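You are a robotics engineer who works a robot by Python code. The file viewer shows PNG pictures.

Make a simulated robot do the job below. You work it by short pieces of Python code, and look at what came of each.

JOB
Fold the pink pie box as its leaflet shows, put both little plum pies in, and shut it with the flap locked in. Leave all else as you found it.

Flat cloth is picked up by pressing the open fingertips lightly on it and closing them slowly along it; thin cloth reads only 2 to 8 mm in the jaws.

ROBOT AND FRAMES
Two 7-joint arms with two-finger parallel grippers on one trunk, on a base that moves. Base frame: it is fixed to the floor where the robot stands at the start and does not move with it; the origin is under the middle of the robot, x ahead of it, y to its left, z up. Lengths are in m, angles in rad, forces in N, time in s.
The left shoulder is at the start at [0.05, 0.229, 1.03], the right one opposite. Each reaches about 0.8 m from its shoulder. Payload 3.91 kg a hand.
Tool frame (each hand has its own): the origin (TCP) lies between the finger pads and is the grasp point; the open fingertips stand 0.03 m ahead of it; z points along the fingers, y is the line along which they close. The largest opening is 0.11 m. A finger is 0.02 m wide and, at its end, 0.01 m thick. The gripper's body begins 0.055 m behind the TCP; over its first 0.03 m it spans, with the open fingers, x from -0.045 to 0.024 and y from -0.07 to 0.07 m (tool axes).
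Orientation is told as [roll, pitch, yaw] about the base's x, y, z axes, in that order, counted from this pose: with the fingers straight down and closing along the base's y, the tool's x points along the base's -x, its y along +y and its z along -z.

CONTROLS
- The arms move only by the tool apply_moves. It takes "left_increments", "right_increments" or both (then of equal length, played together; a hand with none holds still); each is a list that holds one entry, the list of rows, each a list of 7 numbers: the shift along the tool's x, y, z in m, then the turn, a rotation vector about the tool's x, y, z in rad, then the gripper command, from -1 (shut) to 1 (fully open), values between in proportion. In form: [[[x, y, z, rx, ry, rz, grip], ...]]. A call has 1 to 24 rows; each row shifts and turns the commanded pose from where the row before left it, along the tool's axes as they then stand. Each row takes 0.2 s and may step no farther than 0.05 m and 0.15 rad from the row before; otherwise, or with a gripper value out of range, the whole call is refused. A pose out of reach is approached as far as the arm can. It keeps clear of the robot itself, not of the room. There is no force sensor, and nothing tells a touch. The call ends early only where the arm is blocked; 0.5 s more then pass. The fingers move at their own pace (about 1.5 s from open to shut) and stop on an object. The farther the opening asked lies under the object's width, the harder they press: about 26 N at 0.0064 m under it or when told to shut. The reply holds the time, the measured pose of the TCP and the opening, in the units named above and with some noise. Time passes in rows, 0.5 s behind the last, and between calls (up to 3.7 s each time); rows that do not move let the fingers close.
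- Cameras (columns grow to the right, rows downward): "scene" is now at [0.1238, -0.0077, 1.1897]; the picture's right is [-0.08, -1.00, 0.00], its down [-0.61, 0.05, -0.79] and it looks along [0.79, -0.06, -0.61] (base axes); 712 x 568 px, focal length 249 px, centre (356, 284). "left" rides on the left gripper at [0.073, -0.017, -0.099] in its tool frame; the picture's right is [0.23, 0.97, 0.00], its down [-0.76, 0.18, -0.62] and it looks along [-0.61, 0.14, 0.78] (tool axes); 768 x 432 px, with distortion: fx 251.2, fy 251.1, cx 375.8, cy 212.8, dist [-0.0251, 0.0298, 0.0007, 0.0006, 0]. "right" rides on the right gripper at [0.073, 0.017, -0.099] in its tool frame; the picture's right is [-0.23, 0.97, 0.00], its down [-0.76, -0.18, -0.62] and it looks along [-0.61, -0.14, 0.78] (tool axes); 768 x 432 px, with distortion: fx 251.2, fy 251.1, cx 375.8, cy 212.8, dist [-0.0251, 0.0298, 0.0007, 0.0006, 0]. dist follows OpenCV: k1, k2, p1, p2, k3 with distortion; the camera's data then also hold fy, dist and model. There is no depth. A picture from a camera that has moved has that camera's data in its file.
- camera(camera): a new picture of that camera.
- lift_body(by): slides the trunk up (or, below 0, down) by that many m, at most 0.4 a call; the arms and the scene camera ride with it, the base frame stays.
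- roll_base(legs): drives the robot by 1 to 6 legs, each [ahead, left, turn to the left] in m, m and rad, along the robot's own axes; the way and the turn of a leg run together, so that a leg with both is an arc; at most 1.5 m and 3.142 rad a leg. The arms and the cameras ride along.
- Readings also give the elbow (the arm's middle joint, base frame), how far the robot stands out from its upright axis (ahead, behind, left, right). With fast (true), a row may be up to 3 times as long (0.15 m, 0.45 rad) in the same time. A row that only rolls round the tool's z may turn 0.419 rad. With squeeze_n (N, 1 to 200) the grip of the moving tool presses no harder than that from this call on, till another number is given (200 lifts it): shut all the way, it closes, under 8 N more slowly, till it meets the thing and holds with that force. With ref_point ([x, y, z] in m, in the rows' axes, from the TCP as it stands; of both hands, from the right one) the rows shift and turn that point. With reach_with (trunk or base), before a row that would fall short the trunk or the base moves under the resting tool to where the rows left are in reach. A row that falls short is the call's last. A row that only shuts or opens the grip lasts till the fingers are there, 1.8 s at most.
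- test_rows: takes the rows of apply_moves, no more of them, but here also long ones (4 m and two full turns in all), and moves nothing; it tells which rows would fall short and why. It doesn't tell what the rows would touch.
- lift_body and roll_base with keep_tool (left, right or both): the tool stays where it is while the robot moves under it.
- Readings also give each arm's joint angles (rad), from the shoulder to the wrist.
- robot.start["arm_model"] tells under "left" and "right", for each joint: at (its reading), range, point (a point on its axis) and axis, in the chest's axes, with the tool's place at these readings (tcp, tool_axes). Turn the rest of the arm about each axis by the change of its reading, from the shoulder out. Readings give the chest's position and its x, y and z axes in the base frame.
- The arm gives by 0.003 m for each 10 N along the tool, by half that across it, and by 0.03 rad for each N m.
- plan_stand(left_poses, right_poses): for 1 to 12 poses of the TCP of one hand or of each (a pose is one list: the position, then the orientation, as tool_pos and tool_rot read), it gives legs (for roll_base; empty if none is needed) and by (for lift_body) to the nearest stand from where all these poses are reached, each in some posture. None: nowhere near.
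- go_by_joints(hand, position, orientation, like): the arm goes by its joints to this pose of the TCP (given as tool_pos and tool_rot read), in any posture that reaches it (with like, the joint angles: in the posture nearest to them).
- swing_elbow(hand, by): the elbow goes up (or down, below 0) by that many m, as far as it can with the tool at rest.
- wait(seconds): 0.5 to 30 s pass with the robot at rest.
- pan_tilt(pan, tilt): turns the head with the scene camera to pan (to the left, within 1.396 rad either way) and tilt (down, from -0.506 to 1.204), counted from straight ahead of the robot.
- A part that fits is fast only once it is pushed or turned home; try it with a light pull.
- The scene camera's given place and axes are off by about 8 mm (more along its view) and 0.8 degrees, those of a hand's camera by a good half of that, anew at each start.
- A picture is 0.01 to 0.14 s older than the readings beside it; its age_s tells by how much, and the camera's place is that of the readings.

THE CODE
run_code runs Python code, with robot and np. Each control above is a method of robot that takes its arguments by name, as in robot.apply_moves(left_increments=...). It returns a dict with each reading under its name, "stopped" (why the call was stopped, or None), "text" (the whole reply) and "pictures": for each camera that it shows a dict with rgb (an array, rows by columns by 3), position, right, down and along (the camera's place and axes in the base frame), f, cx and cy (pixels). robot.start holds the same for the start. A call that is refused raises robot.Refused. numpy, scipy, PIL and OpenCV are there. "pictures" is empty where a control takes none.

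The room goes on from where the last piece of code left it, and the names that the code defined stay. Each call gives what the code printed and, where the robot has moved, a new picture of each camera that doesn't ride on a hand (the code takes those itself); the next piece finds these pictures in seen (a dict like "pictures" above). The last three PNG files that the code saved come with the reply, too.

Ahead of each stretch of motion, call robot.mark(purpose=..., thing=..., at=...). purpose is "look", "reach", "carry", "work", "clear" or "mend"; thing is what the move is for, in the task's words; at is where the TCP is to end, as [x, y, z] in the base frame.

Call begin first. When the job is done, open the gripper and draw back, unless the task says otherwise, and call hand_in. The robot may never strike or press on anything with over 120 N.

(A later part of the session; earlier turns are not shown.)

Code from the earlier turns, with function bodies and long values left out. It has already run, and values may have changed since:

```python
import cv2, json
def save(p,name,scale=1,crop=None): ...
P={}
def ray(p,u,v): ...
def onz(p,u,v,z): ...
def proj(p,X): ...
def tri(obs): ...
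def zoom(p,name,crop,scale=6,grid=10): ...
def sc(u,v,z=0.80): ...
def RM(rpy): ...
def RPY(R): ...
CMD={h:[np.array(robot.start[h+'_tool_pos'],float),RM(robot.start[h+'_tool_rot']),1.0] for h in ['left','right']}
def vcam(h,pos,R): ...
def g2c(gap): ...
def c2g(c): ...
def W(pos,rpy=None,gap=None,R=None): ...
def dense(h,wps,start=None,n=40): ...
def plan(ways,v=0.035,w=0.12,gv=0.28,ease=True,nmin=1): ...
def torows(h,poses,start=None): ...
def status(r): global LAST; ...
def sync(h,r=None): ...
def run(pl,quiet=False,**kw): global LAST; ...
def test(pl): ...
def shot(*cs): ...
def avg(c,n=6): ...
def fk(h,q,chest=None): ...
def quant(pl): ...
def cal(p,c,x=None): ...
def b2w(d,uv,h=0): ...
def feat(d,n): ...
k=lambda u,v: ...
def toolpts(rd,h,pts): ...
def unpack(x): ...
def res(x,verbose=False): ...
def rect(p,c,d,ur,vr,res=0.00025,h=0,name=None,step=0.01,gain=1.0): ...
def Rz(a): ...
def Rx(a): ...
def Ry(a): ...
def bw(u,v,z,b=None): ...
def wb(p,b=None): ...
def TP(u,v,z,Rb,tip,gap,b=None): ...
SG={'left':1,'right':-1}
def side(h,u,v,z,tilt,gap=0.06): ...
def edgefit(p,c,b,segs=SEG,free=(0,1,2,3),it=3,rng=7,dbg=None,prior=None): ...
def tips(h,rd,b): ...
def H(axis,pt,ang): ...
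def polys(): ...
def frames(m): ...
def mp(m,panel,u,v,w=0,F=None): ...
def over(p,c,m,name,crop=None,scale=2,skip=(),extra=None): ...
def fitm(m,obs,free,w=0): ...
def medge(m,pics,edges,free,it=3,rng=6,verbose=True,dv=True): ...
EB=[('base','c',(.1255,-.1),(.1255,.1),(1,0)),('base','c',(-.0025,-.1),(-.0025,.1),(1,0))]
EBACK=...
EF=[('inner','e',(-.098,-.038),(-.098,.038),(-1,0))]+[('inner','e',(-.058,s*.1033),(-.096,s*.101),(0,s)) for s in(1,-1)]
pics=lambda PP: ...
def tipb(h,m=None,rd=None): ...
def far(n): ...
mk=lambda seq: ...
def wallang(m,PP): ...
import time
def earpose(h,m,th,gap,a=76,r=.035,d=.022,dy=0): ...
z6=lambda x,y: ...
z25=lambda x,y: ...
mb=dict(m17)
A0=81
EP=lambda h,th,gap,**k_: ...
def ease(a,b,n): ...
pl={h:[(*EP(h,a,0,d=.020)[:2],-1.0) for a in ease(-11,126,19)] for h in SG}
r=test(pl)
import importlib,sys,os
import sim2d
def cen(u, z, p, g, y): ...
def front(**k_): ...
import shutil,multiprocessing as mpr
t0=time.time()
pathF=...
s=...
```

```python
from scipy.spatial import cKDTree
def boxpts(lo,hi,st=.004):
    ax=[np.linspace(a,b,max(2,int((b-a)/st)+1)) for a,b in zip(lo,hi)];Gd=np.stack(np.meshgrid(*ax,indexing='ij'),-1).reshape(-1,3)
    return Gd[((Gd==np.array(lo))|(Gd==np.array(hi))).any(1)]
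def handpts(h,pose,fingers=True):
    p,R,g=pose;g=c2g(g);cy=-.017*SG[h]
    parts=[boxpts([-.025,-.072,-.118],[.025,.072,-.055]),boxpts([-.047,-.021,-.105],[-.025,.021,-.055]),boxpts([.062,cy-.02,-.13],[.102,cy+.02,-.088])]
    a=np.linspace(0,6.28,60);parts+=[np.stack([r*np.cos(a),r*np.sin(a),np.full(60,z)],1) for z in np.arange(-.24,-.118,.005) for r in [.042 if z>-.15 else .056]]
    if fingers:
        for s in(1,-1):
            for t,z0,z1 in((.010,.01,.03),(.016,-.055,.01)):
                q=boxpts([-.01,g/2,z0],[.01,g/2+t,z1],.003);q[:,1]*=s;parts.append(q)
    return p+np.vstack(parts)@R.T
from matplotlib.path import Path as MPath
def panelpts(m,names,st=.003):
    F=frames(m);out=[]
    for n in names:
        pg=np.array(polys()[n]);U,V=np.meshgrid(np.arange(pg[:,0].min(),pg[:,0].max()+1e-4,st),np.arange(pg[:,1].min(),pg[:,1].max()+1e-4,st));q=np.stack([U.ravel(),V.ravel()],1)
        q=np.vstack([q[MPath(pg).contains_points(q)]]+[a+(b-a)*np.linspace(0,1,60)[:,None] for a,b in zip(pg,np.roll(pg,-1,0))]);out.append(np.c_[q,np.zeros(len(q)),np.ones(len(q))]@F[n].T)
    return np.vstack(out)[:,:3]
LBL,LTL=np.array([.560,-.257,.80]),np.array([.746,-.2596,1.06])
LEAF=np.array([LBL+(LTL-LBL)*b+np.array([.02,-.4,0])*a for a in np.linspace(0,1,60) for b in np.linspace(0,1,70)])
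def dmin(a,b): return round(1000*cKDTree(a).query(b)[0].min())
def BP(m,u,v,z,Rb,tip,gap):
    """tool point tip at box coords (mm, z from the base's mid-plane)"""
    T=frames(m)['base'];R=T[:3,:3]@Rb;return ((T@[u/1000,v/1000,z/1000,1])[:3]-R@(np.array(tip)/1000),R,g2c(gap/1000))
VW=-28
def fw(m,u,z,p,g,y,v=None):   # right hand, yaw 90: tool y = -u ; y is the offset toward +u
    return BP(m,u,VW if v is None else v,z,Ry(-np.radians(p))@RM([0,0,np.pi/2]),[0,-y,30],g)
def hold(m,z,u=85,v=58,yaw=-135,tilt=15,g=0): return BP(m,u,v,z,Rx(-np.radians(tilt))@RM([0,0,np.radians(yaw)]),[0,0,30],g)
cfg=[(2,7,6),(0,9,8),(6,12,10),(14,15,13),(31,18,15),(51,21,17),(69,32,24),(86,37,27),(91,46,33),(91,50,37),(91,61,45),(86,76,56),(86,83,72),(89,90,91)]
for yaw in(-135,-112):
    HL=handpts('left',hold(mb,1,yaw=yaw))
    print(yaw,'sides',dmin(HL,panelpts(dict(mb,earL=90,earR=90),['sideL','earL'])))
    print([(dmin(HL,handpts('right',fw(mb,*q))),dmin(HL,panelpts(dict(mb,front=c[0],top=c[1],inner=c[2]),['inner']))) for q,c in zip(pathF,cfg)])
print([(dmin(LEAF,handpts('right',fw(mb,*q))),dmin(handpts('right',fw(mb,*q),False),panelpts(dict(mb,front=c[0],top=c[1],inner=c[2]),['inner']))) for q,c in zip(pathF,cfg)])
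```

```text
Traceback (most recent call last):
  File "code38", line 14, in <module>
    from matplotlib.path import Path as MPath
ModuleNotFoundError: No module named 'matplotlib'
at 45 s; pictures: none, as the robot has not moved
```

```python
def panelpts(m,names,st=.003):
    F=frames(m);out=[]
    for n in names:
        pg=np.array(polys()[n]);U,V=np.meshgrid(np.arange(pg[:,0].min(),pg[:,0].max()+1e-4,st),np.arange(pg[:,1].min(),pg[:,1].max()+1e-4,st));q=np.stack([U.ravel(),V.ravel()],1)
        c=(pg*1000).astype(np.float32);ins=np.array([cv2.pointPolygonTest(c,(float(a*1000),float(b*1000)),False)>=0 for a,b in q])
        q=np.vstack([q[ins]]+[a+(b-a)*np.linspace(0,1,60)[:,None] for a,b in zip(pg,np.roll(pg,-1,0))]);out.append(np.c_[q,np.zeros(len(q)),np.ones(len(q))]@F[n].T)
    return np.vstack(out)[:,:3]
LBL,LTL=np.array([.560,-.257,.80]),np.array([.746,-.2596,1.06])
LEAF=np.array([LBL+(LTL-LBL)*b+np.array([.02,-.4,0])*a for a in np.linspace(0,1,60) for b in np.linspace(0,1,70)])
def dmin(a,b): return round(1000*cKDTree(a).query(b)[0].min())
def BP(m,u,v,z,Rb,tip,gap):
    """tool point tip at box coords (mm, z from the base's mid-plane)"""
    T=frames(m)['base'];R=T[:3,:3]@Rb;return ((T@[u/1000,v/1000,z/1000,1])[:3]-R@(np.array(tip)/1000),R,g2c(gap/1000))
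VW=-28
def fw(m,u,z,p,g,y,v=None):   # right hand, yaw 90: tool y = -u ; y is the offset toward +u
    return BP(m,u,VW if v is None else v,z,Ry(-np.radians(p))@RM([0,0,np.pi/2]),[0,-y,30],g)
def hold(m,z,u=85,v=58,yaw=-135,tilt=15,g=0): return BP(m,u,v,z,Rx(-np.radians(tilt))@RM([0,0,np.radians(yaw)]),[0,0,30],g)
print(fw(mb,0,0,15,60,0)[1].round(2))
cfg=[(2,7,6),(0,9,8),(6,12,10),(14,15,13),(31,18,15),(51,21,17),(69,32,24),(86,37,27),(91,46,33),(91,50,37),(91,61,45),(86,76,56),(86,83,72),(89,90,91)]
for yaw in(-135,-112):
    HL=handpts('left',hold(mb,1,yaw=yaw))
    print(yaw,'sides',dmin(HL,panelpts(dict(mb,earL=90,earR=90),['sideL','earL'])))
    print([(dmin(HL,handpts('right',fw(mb,*q))),dmin(HL,panelpts(dict(mb,front=c[0],top=c[1],inner=c[2]),['inner']))) for q,c in zip(pathF,cfg)])
print([(dmin(LEAF,handpts('right',fw(mb,*q))),dmin(handpts('right',fw(mb,*q),False),panelpts(dict(mb,front=c[0],top=c[1],inner=c[2]),['inner']))) for q,c in zip(pathF,cfg)])
```

```text
[[-0.07 -0.96  0.26]
 [-1.    0.07 -0.02]
 [-0.   -0.26 -0.97]]
-135 sides 19
[(127, 102), (119, 103), (124, 98), (127, 92), (119, 77), (102, 51), (77, 16), (60, 5), (52, 19), (49, 17), (45, 19), (41, 30), (38, 33), (37, 32)]
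-112 sides 22
[(119, 102), (112, 103), (118, 98), (122, 92), (118, 73), (97, 43), (76, 3), (64, 5), (56, 18), (53, 17), (47, 18), (42, 30), (38, 34), (36, 34)]
[(172, 71), (165, 71), (175, 70), (182, 71), (182, 70), (171, 70), (149, 74), (132, 80), (122, 82), (119, 78), (113, 71), (109, 60), (107, 53), (105, 52)]
at 45 s; pictures: none, as the robot has not moved
```

```python
PPn=[panelpts(dict(mb,front=c[0],top=c[1],inner=c[2]),['inner']) for c in [(69,32,24),(80,30,22),(86,37,27),(90,20,20),(91,46,33)]]
PPn=np.vstack(PPn);HR=np.vstack([handpts('right',fw(mb,*q)) for q in pathF[6:]])
for yaw in(-135,-150,-165):
    for tilt in(8,15):
        for u,v in((86,58),(92,58)):
            HL=handpts('left',hold(mb,1,u=u,v=v,yaw=yaw,tilt=tilt));print(yaw,tilt,u,v,dmin(HL,HR),dmin(HL,PPn),dmin(HL,panelpts(dict(mb,earL=90),['sideL'])))
```

```text
-135 8 86 58 26 1 25
-135 8 92 58 26 1 25
-135 15 86 58 37 3 19
-135 15 92 58 37 5 19
-150 8 86 58 23 6 25
-150 8 92 58 28 11 25
-150 15 86 58 29 6 18
-150 15 92 58 34 11 18
-165 8 86 58 6 7 26
-165 8 92 58 12 11 26
-165 15 86 58 12 8 19
-165 15 92 58 16 10 19
at 45 s; pictures: none, as the robot has not moved
```

```python
mb['z']=.8008
HOLD=lambda m,z,**k_:hold(m,z,u=92,v=58,yaw=-150,tilt=12,**k_)
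pl={h:[(*EP(h,a,0,d=.020)[:2],-1.0) for a in ease(126,70,8)] for h in SG}
for h in SG: pl[h].append((*pl[h][-1][:2],g2c(.022)))
robot.mark(purpose='clear',thing='ears of the pink pie box',at=list(pl['left'][-1][0]))
run(pl,quiet=True)
ways={'left':[EP('left',70,.022,d=.055),hold(mb,62,u=30,v=68,yaw=-128,tilt=11,g=12),HOLD(mb,25),HOLD(mb,7),HOLD(mb,-2)],
      'right':[EP('right',70,.022,d=.055),fw(mb,-50,58,2,35,0,v=-58),fw(mb,-102,28,3,60,-30,v=-34),fw(mb,-106,10,3,60,-30),fw(mb,-106,4,3,60,-30)]}
pl=quant(plan(ways,v=[.025,.035,.035,.018,.007],gv=.3))
r=test(pl)
if 'short' not in r['text']:
    robot.mark(purpose='reach',thing='front wall of the pink pie box',at=list(pl['right'][-1][0]))
    run(pl,squeeze_n=200)
    P20=shot()
    m20=medge(mb,[(P['scene'],'scene'),(P['right'],'right')],EB+EBACK+EF,['x','y','yaw'])
    over(P['left'],'left',dict(m20,earL=68,earR=68),'l.png');over(P['right'],'right',dict(m20,earL=68,earR=68),'r.png')
    over(P['scene'],'scene',dict(m20,earL=68,earR=68),'b.png',(255,245,455,400),6)
```

```text
12 rows; every row is in reach
left pos [0.7333 0.0338 0.8343] rot [0.187, -0.102, -2.7] gap 0.0 err mm [0.5 0.7 6.2] rot err [-0.004 -0.004 -0.   ] 
   q [1.461, 0.279, -1.422, 1.176, 1.571, -1.482, -1.805] elbow [0.5316, 0.2953, 1.0015]
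right pos [ 0.5576 -0.0471  0.8381] rot [-0.051, 0.0, 1.498] gap 0.0601 err mm [ 0.6 -0.4  1.8] rot err [ 0.     0.001 -0.001] 
   q [2.262, 0.162, -2.323, 1.972, -1.068, 0.841, 3.0] elbow [0.4743, -0.2675, 1.2181]
chest [0.1768, -0.0005, 1.0315] base [0.1801, -0.0022, -0.001] stopped None t 50.2
{'x': 0.6371, 'y': -0.0258, 'yaw': -4.2} n 199 med 0.28 offs [[0.1, -1.0, -0.7], [-0.1, 0.7, -0.4]]
at 50 s; pictures: scene, l.png, r.png, b.png
```

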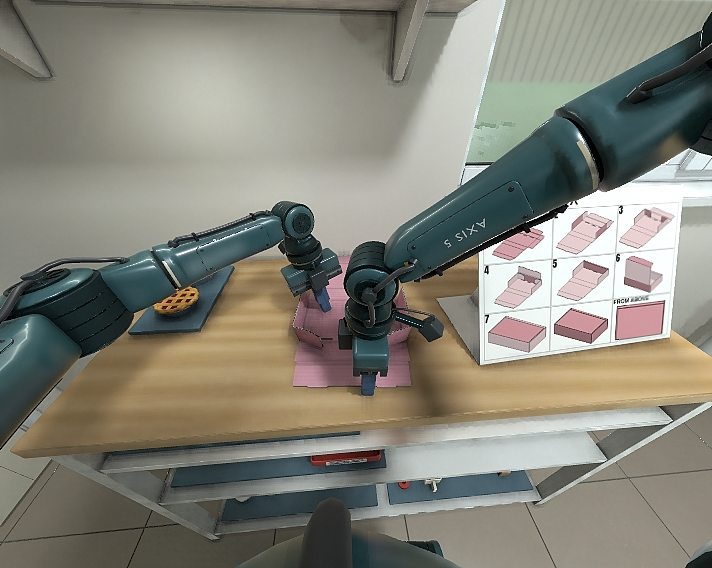

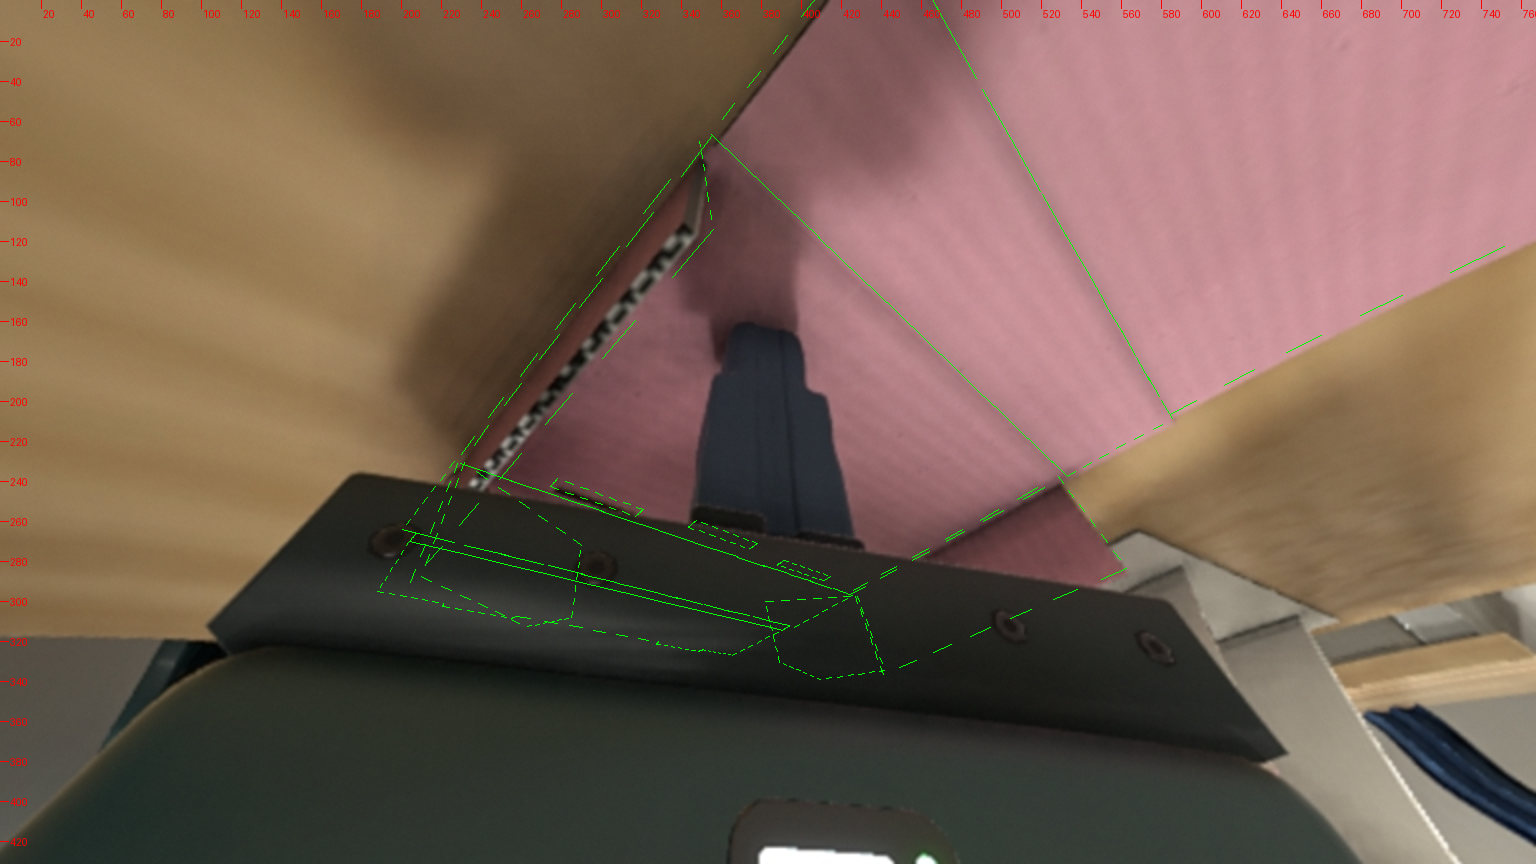

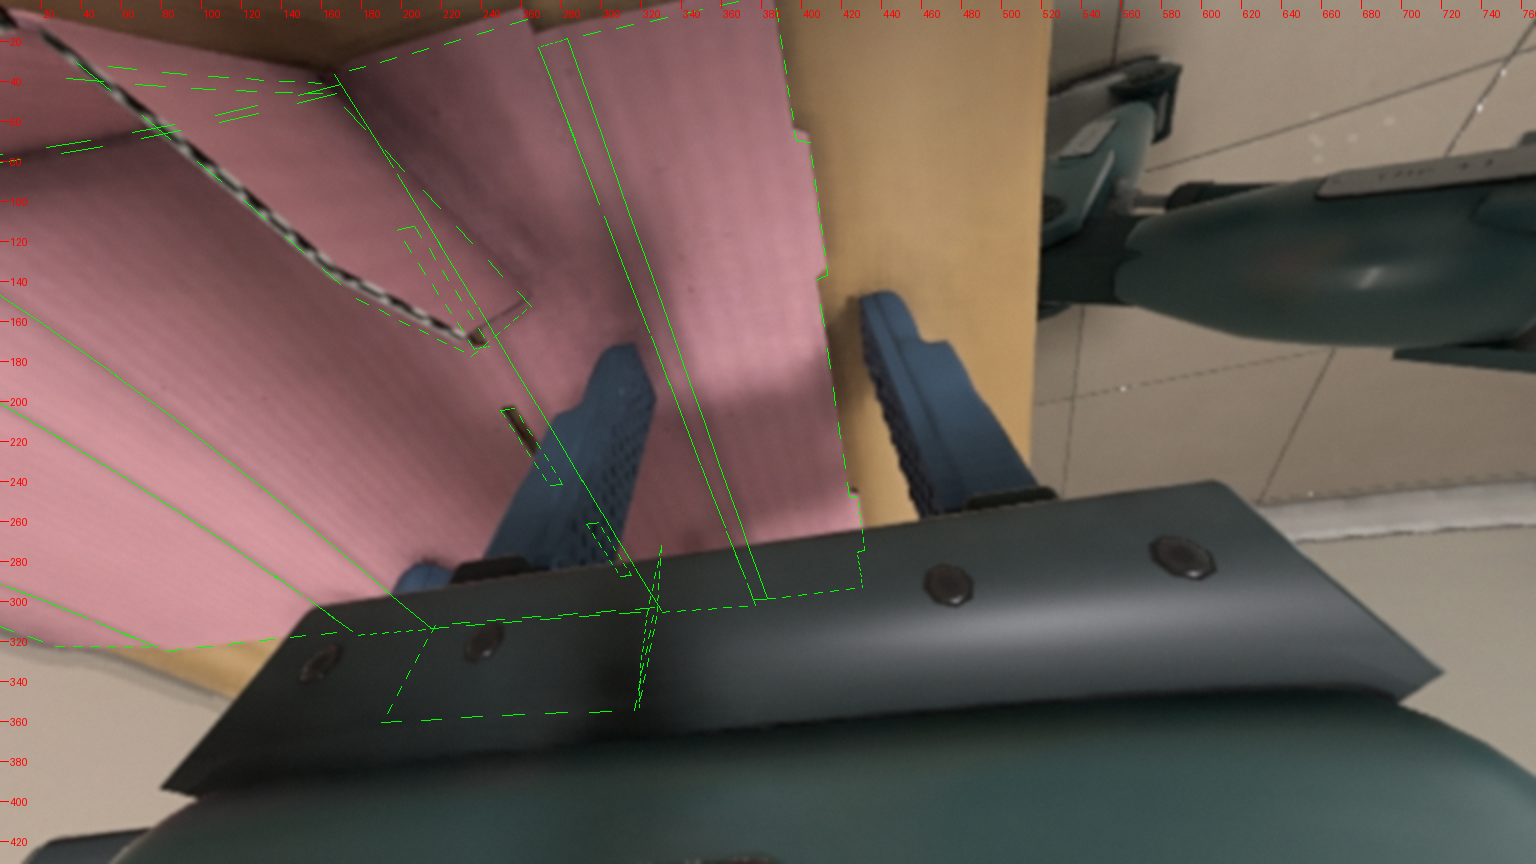

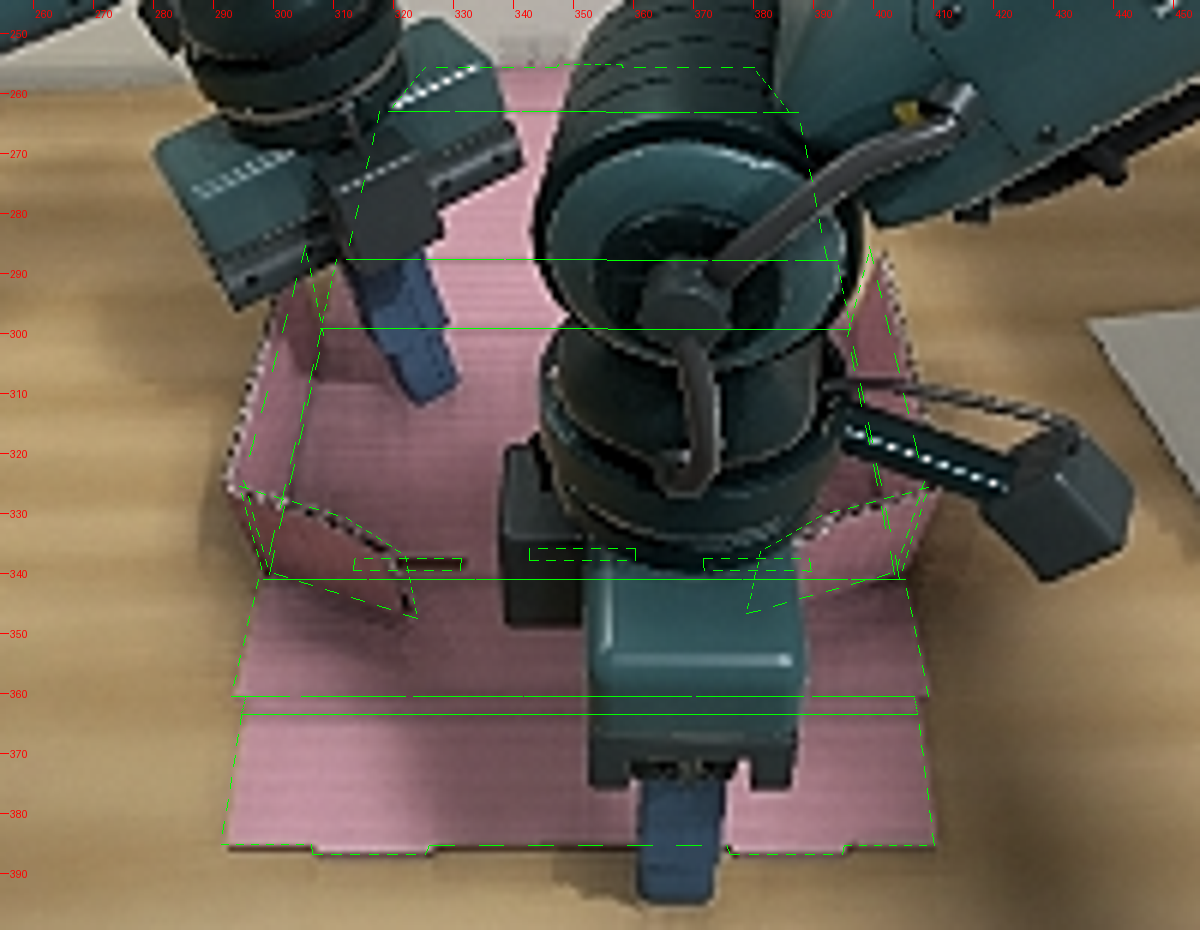

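```python
mb=dict(m20,x=.6368,y=-.0255,sideL=83,sideR=83,earL=68,earR=68)
pathN=[(-103,-2.8,3),(-99,-2.8,3),(-94,-2,3),(-93.5,7,7),(-90.5,20,12),(-84,34,15)]
plN=plan({'right':[fw(mb,u,z,p,60,-30) for u,z,p in pathN]},v=[.006,.004,.004,.009,.012,.014],w=.08)
test(plN)
test({'right':[fw(mb,*pathN[-1],60,-30),fw(mb,-110,40,5,60,40)]+[fw(mb,*q) for q in pathF]})
print(tipb('right',mb))
```

```text
9 rows; every row is in reach
16 rows; every row is in reach
[[-45.9, -27.3, 8.9], [-105.9, -27.3, 5.8]]
at 50 s; pictures: scene
```

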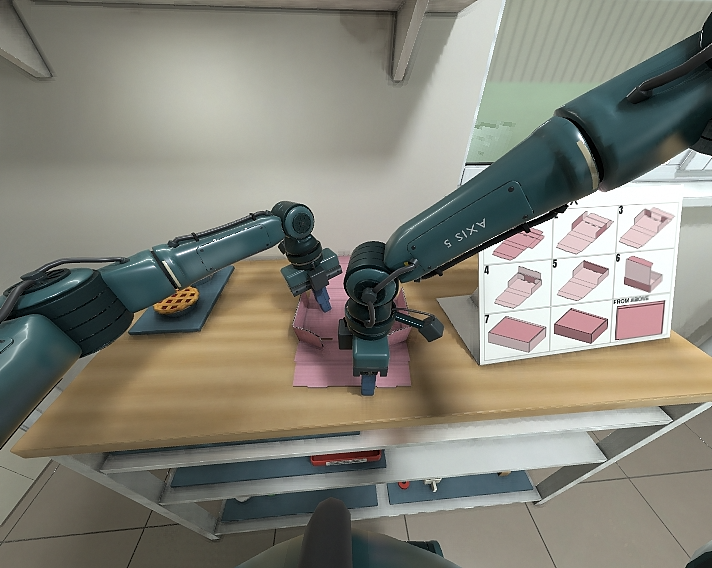

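```python
rowsN=[(-104,0,3),(-102,-3.8,3),(-98,-3.8,3),(-94,-3.5,3),(-92.5,-3.0,3),(-92.5,-1,4),(-92.3,5,7),(-90.5,14,11),(-87,24,14),(-82.5,32,15)]
pl={'right':[fw(mb,u,z,p,60,-30) for u,z,p in rowsN]}
robot.mark(purpose='work',thing='front wall of the pink pie box',at=list(pl['right'][-1][0]))
run(pl)
P21=shot()
m21=dict(mb,front=8,top=17,inner=16)
over(P['right'],'right',m21,'r.png')
over(P['scene'],'scene',m21,'b.png',(255,245,455,400),6)
```

```text
left pos [0.7341 0.0349 0.8334] rot [0.187, -0.095, -2.699] gap 0.0 err mm [1.3 1.8 5.3] rot err [-0.001 -0.01   0.001] 
   q [1.464, 0.279, -1.422, 1.176, 1.567, -1.482, -1.803] elbow [0.5316, 0.2953, 1.0015]
right pos [ 0.5734 -0.0481  0.8703] rot [-0.262, 0.0, 1.496] gap 0.0601 err mm [-0.2  0.9  0.8] rot err [-0.    -0.    -0.002] 
   q [2.557, -0.03, -2.487, 2.053, -0.967, 0.585, 3.012] elbow [0.4129, -0.211, 1.2799]
chest [0.1783, -0.0016, 1.0297] base [0.1802, -0.0022, -0.001] stopped None t 52.6
at 53 s; pictures: scene, r.png, b.png
```

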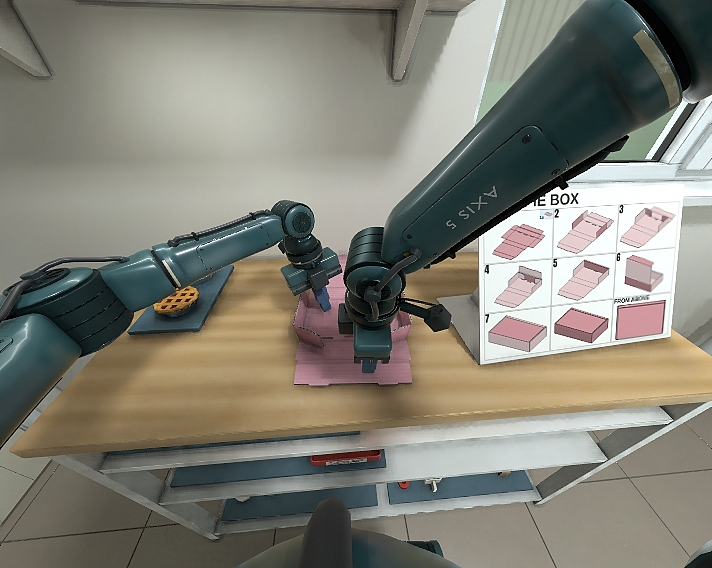

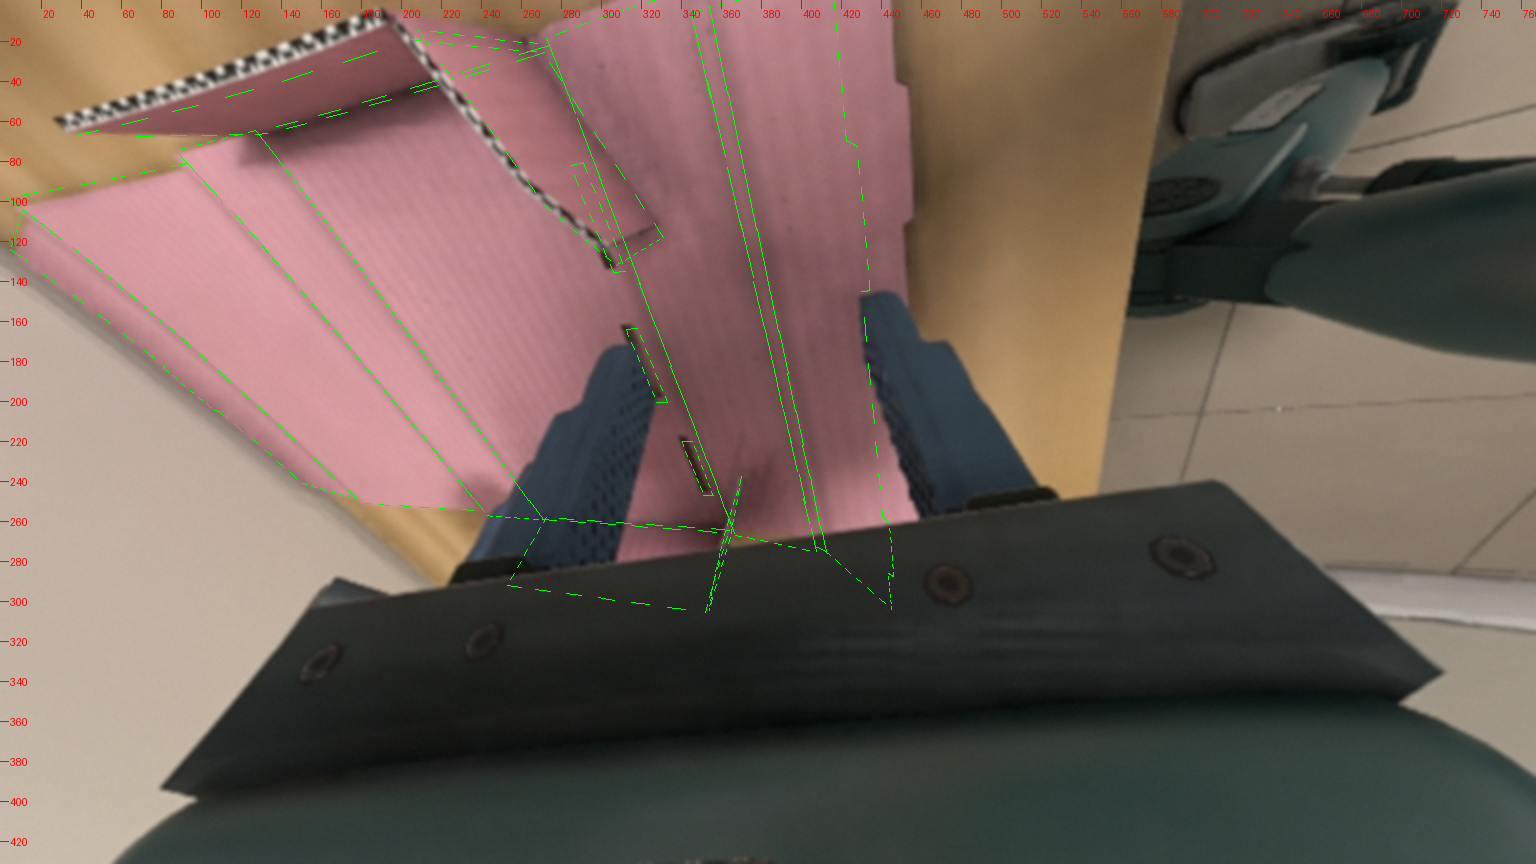

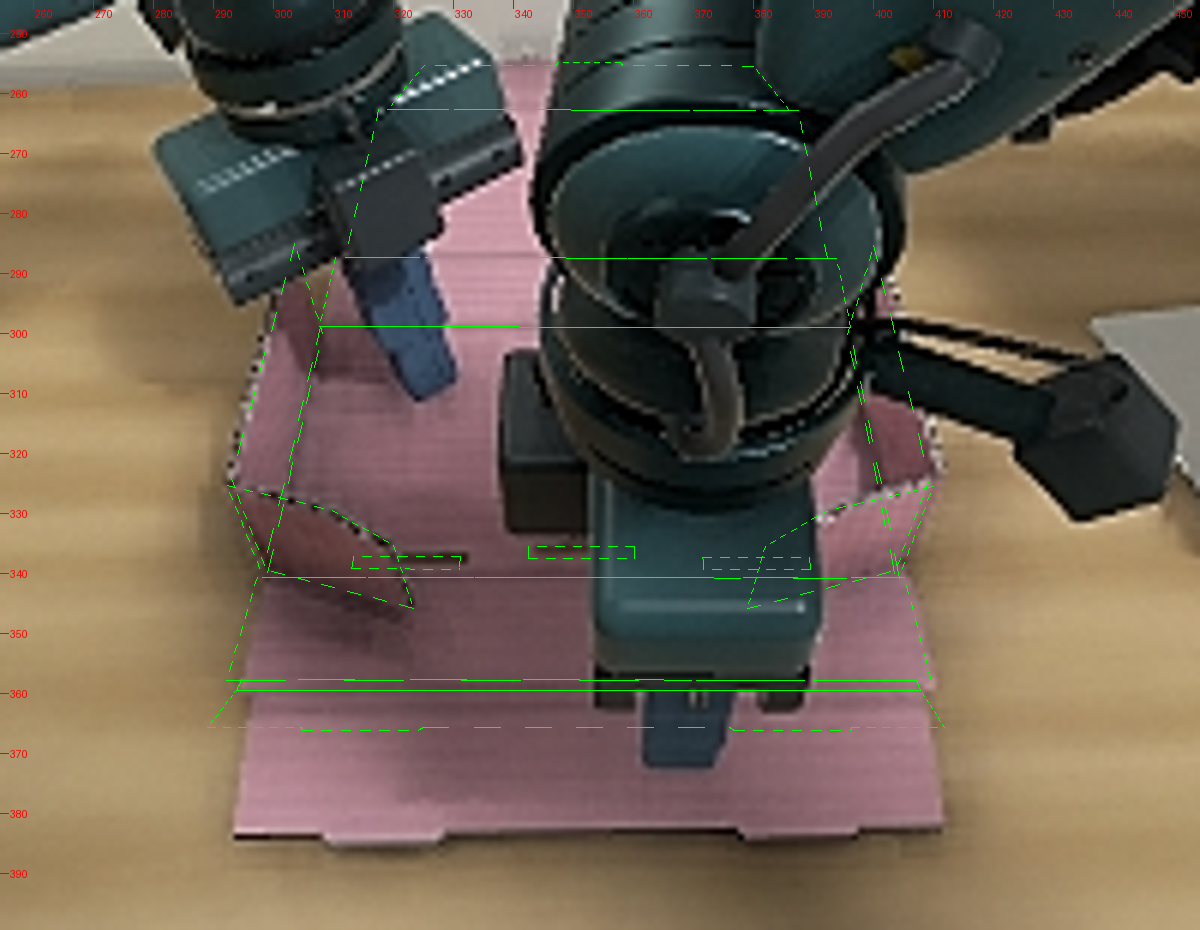

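```python
P21={c:avg(c,3) for c in ['scene','left','right']}
ESL=[('slot'+x,'c',(.0038,t*.044),(.0038,t*.074),(1,0)) for x,t in(('L',1),('R',-1))]
EFO=[('front','e',(-.006,s*.108),(-.046,s*.108),(0,s)) for s in(1,-1)]
ETAB=[('inner','e',(-.101,s*.046),(-.101,s*.072),(-1,0)) for s in(1,-1)]+[('inner','e',(-.098,s*.079),(-.098,s*.099),(-1,0)) for s in(1,-1)]
m21=medge(dict(mb,x=.638,y=-.027,yaw=-3.2,front=1,top=1,inner=1),pics(P21),EB+EBACK+EF+EFO+ETAB,['x','y','yaw','front','top'],rng=8)
T=frames(m21)['base'];print((mp(m21,'inner',-.098,0)-T[:3,3])@T[:3,:3]*1000)
over(P['right'],'right',m21,'r.png',(0,0,500,300),3)
over(P['scene'],'scene',m21,'b.png',(275,300,435,400),8)
over(P['left'],'left',m21,'l.png')
```

```text
{'x': 0.6386, 'y': -0.0278, 'yaw': -3.2, 'front': -0.5, 'top': 4.7} n 480 med 0.21 offs [[0.0, -0.0, -0.4], [-0.8, -1.5, 0.4], [0.7, 0.6, -1.0]]
[-9.78048231e+01  4.55435373e-15  3.97024416e+00]
at 53 s; pictures: r.png, b.png, l.png
```

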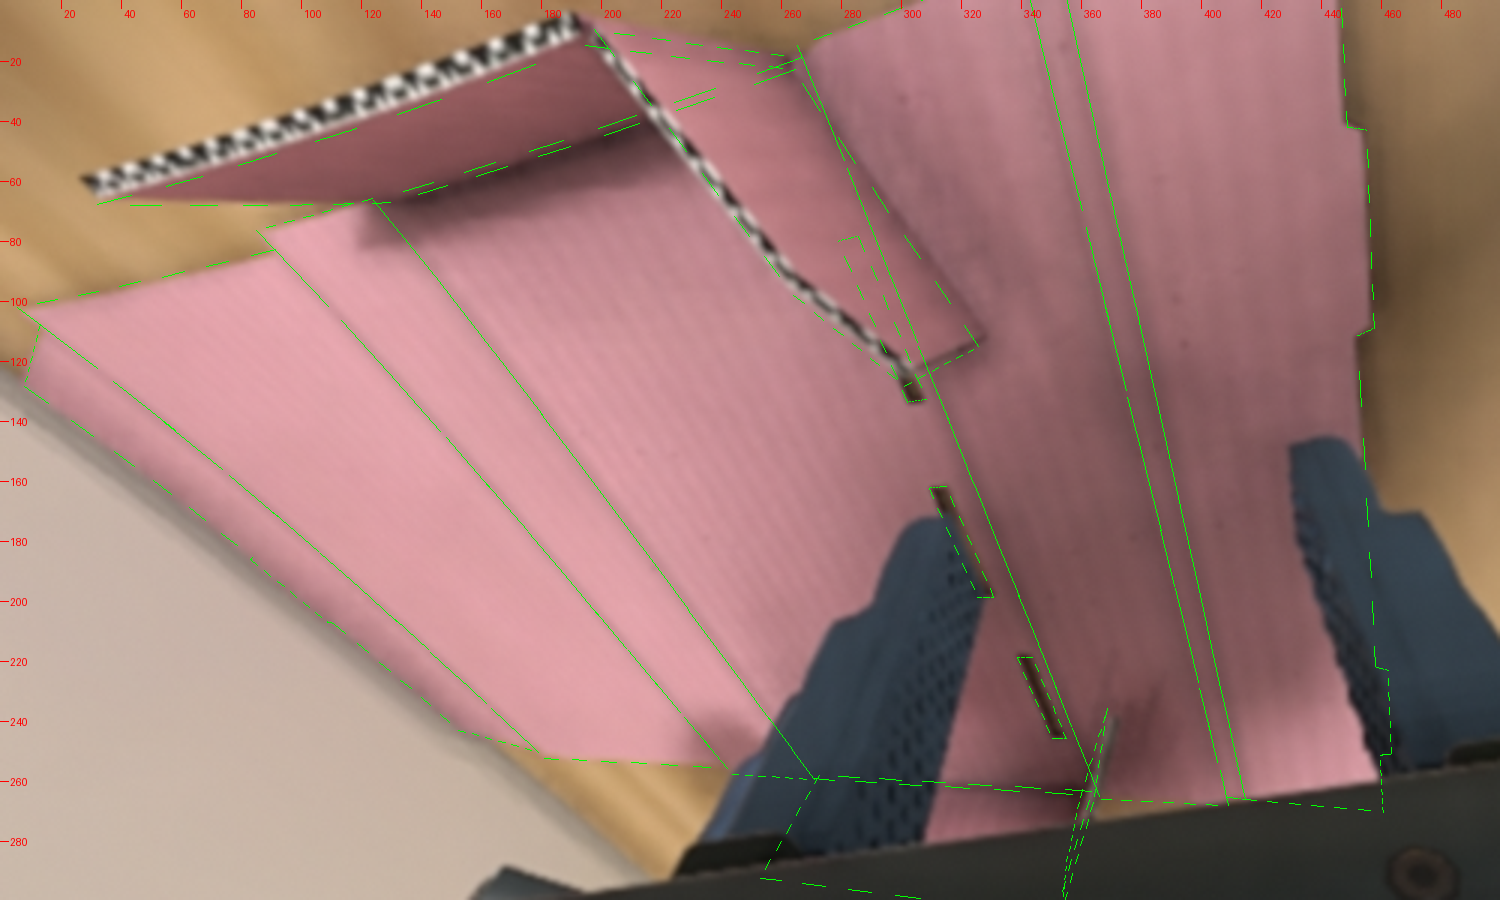

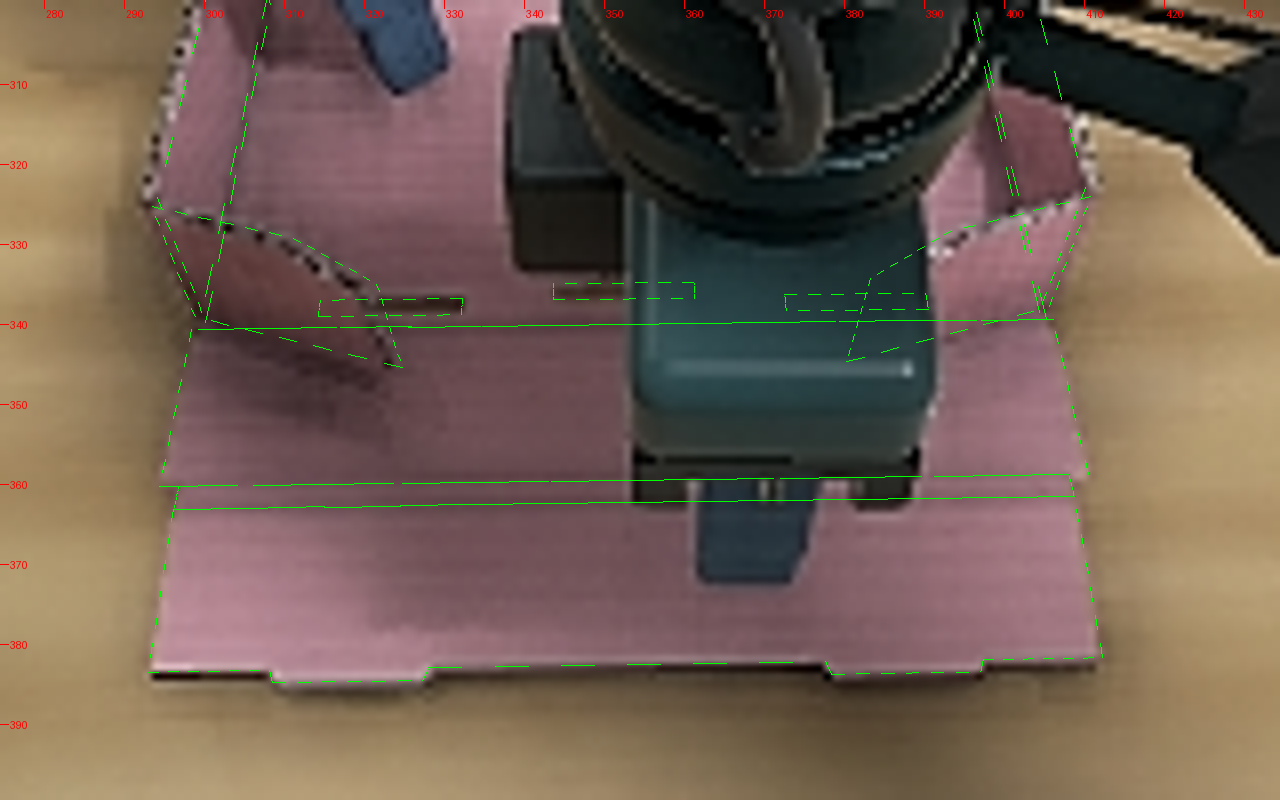

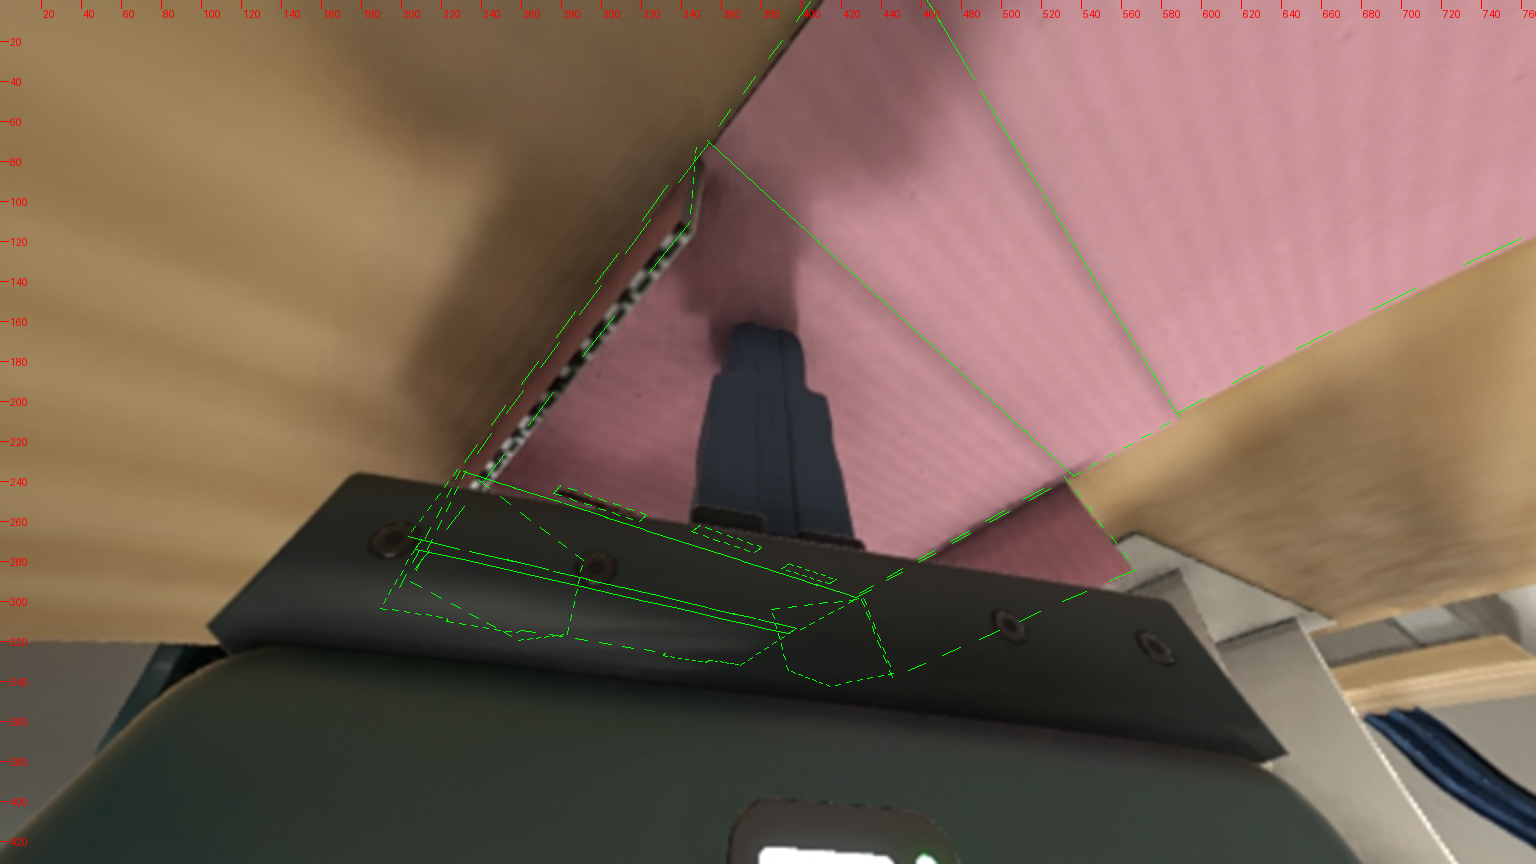

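```python
mb=dict(m21,front=0,top=2.5,inner=2.5)
pl=plan({'right':[fw(mb,-102,16,8,60,-30,v=-10),fw(mb,-105,2,4,60,-30,v=2)]},v=.016,w=.08)
rowsN=[(-102,-3.2,4),(-97,-3.2,4),(-92.5,-2.8,4),(-91.8,1,4.5),(-90.5,8,5.5),(-88,16,7),(-84,24,8),(-78.5,31,9)]
pl['right']+=[fw(mb,u,z,p,60,-30,v=3) for u,z,p in rowsN]
r=test(pl)
if 'short' not in r['text']:
    robot.mark(purpose='mend',thing='front wall of the pink pie box',at=list(pl['right'][-1][0]))
    run(pl)
    P22=shot()
    m22=dict(mb,front=8,top=20,inner=18)
    over(P['right'],'right',m22,'r.png')
    over(P['scene'],'scene',m22,'b.png',(255,245,455,400),6)
```

```text
12 rows; every row is in reach
left pos [0.7342 0.0346 0.8334] rot [0.189, -0.091, -2.698] gap 0.0 err mm [1.4 1.5 5.3] rot err [-0.001 -0.015  0.002] 
   q [1.463, 0.279, -1.422, 1.176, 1.566, -1.478, -1.803] elbow [0.5316, 0.2953, 1.0015]
right pos [ 0.5798 -0.0228  0.868 ] rot [-0.135, 0.002, 1.52] gap 0.0625 err mm [-5.5 -1.   1.9] rot err [-0.001  0.022  0.005] 
   q [2.421, 0.002, -2.4, 1.888, -0.848, 0.756, 2.852] elbow [0.4416, -0.2165, 1.2548]
chest [0.1773, -0.0003, 1.0303] base [0.1801, -0.0022, -0.001] stopped None t 55.4
at 55 s; pictures: scene, r.png, b.png
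```

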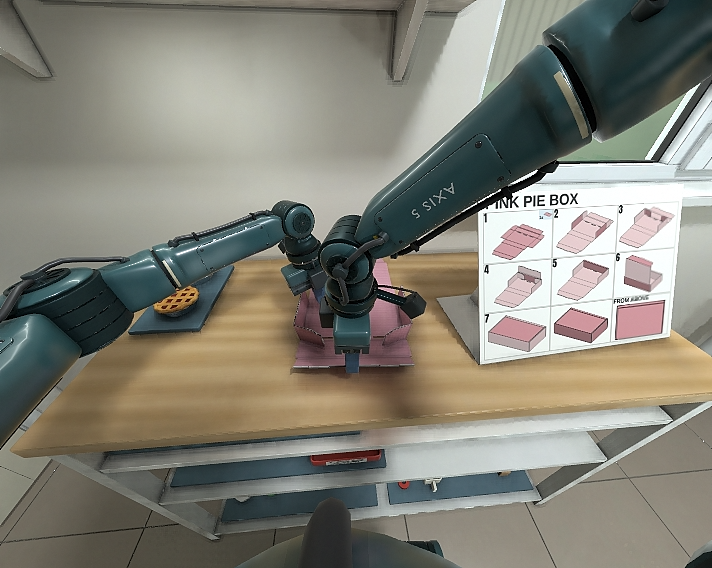

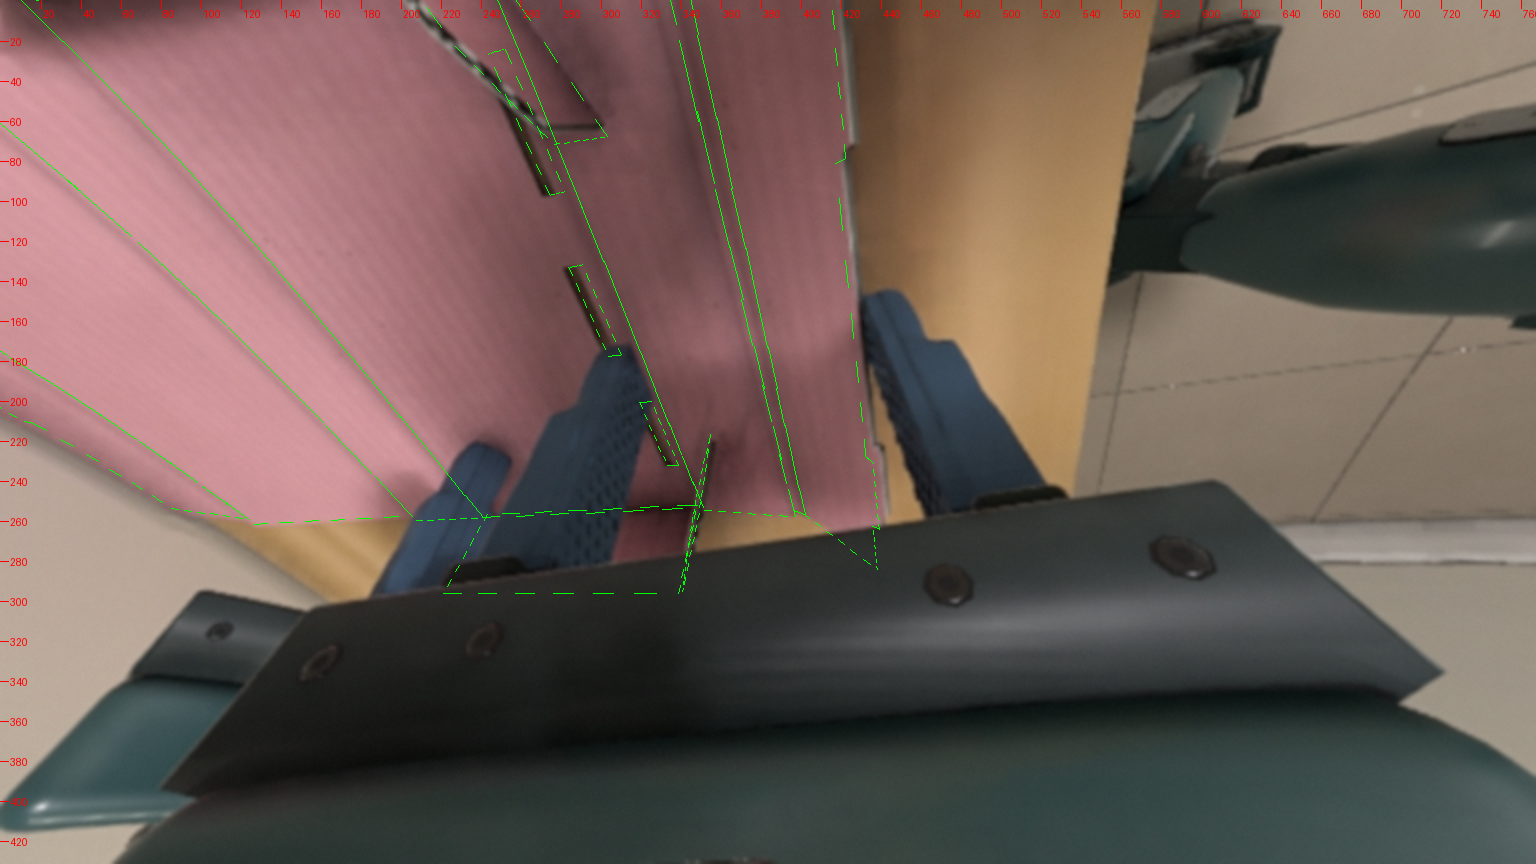

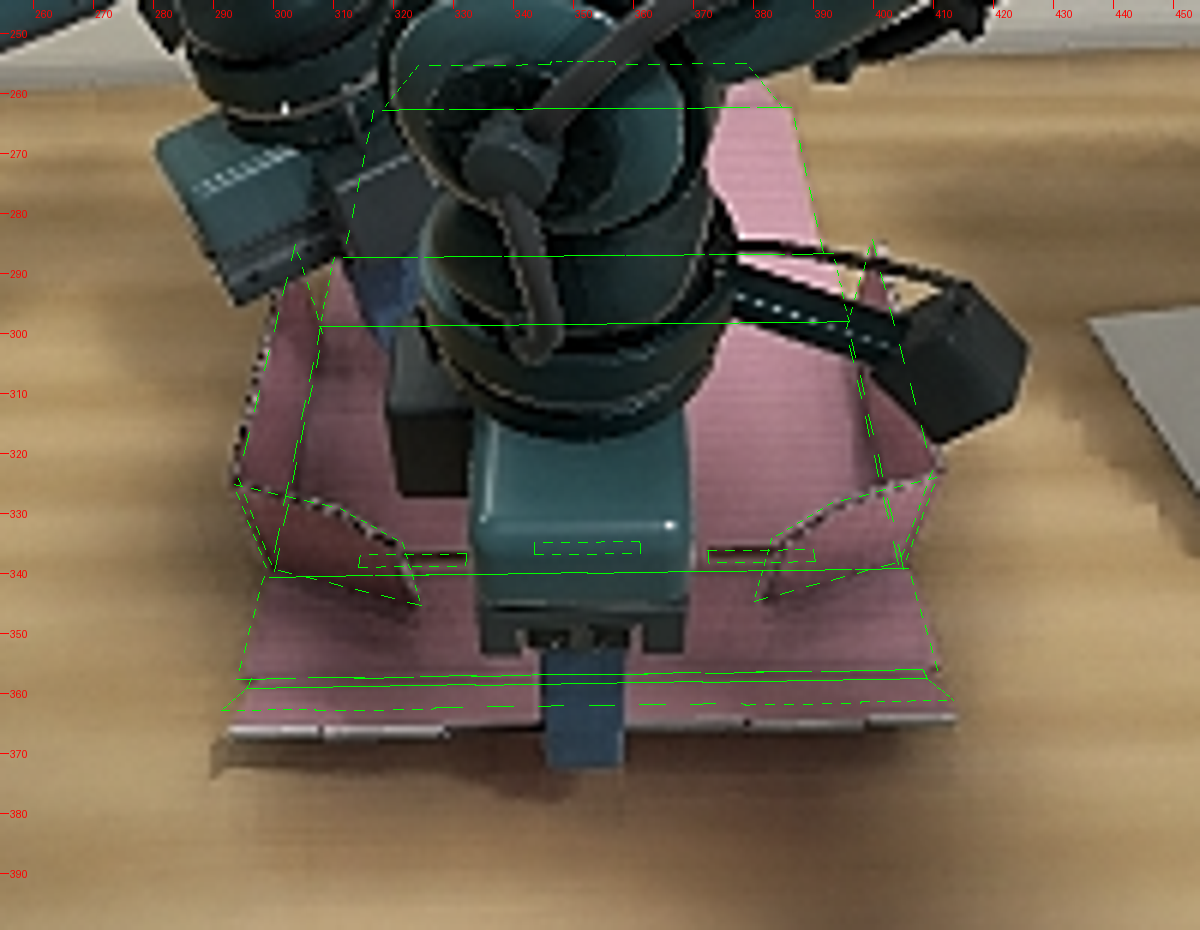

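```python
m22=medge(dict(mb,x=.64,y=-.029,yaw=-2.6,front=7,top=16,inner=16),pics(P22),EB+EBACK+EFO+ESL+ETAB,['x','y','yaw','front','top'],rng=7)
mb=dict(m22);VW=-14
hl=(CMD['left'][0]+[0,0,-.0025],CMD['left'][1],-1.0)
ways={'right':[fw(mb,-104,30,8,60,-30,v=0),fw(mb,-100,32,4,60,40,v=-10),fw(mb,-109,14,1,60,40),fw(mb,-106,1.5,0,60,40)],'left':[hl]*4}
pl=plan(ways,v=[.025,.035,.018,.012],w=.08)
r=test(pl)
if 'short' not in r['text']:
    robot.mark(purpose='reach',thing='front wall of the pink pie box',at=list(pl['right'][-1][0]))
    run(pl)
    P23=shot()
    m23=medge(dict(mb,front=3,top=6,inner=6),pics(P23),EB+EBACK+EFO+ESL+ETAB+EF,['x','y','yaw','front','top'],rng=8)
    T=frames(m23)['base'];print((mp(m23,'inner',-.098,0)-T[:3,3])@T[:3,:3]*1000,tipb('right',m23))
    over(P['right'],'right',m23,'r.png')
    over(P['scene'],'scene',m23,'b.png',(255,245,455,420),6)
```

```text
{'x': 0.64, 'y': -0.0287, 'yaw': -2.8, 'front': 9.1, 'top': 12.0} n 417 med 0.23 offs [[-0.1, -0.2, -0.8], [-0.3, -0.2, 0.8], [1.0, 0.6, 0.3]]
6 rows; every row is in reach
left pos [0.7341 0.0347 0.8332] rot [0.192, -0.096, -2.7] gap 0.0 err mm [1.3 1.6 7.6] rot err [-0.005 -0.012  0.   ] 
   q [1.463, 0.281, -1.421, 1.18, 1.566, -1.477, -1.803] elbow [0.5311, 0.2941, 1.001]
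right pos [ 0.4938 -0.0348  0.8332] rot [0.003, 0.0, 1.52] gap 0.0602 err mm [0.3 0.7 0.9] rot err [ 0.     0.003 -0.001] 
   q [2.443, -0.012, -2.396, 2.131, -0.824, 0.623, 2.96] elbow [0.4402, -0.2135, 1.258]
chest [0.1787, -0.0003, 1.03] base [0.1802, -0.0022, -0.001] stopped None t 57.0
{'x': 0.6396, 'y': -0.0293, 'yaw': -2.9, 'front': 5.2, 'top': 5.5} n 333 med 0.29 offs [[2.8, 0.0, -3.4], [-0.0, -0.6, 0.5], [-0.2, 1.5, -1.1]]
[-9.58835619e+01 -8.83281868e-15  1.77450724e+01] [[-115.3, -12.9, 2.3], [-175.5, -12.9, 2.5]]
at 57 s; pictures: scene, r.png, b.png
```

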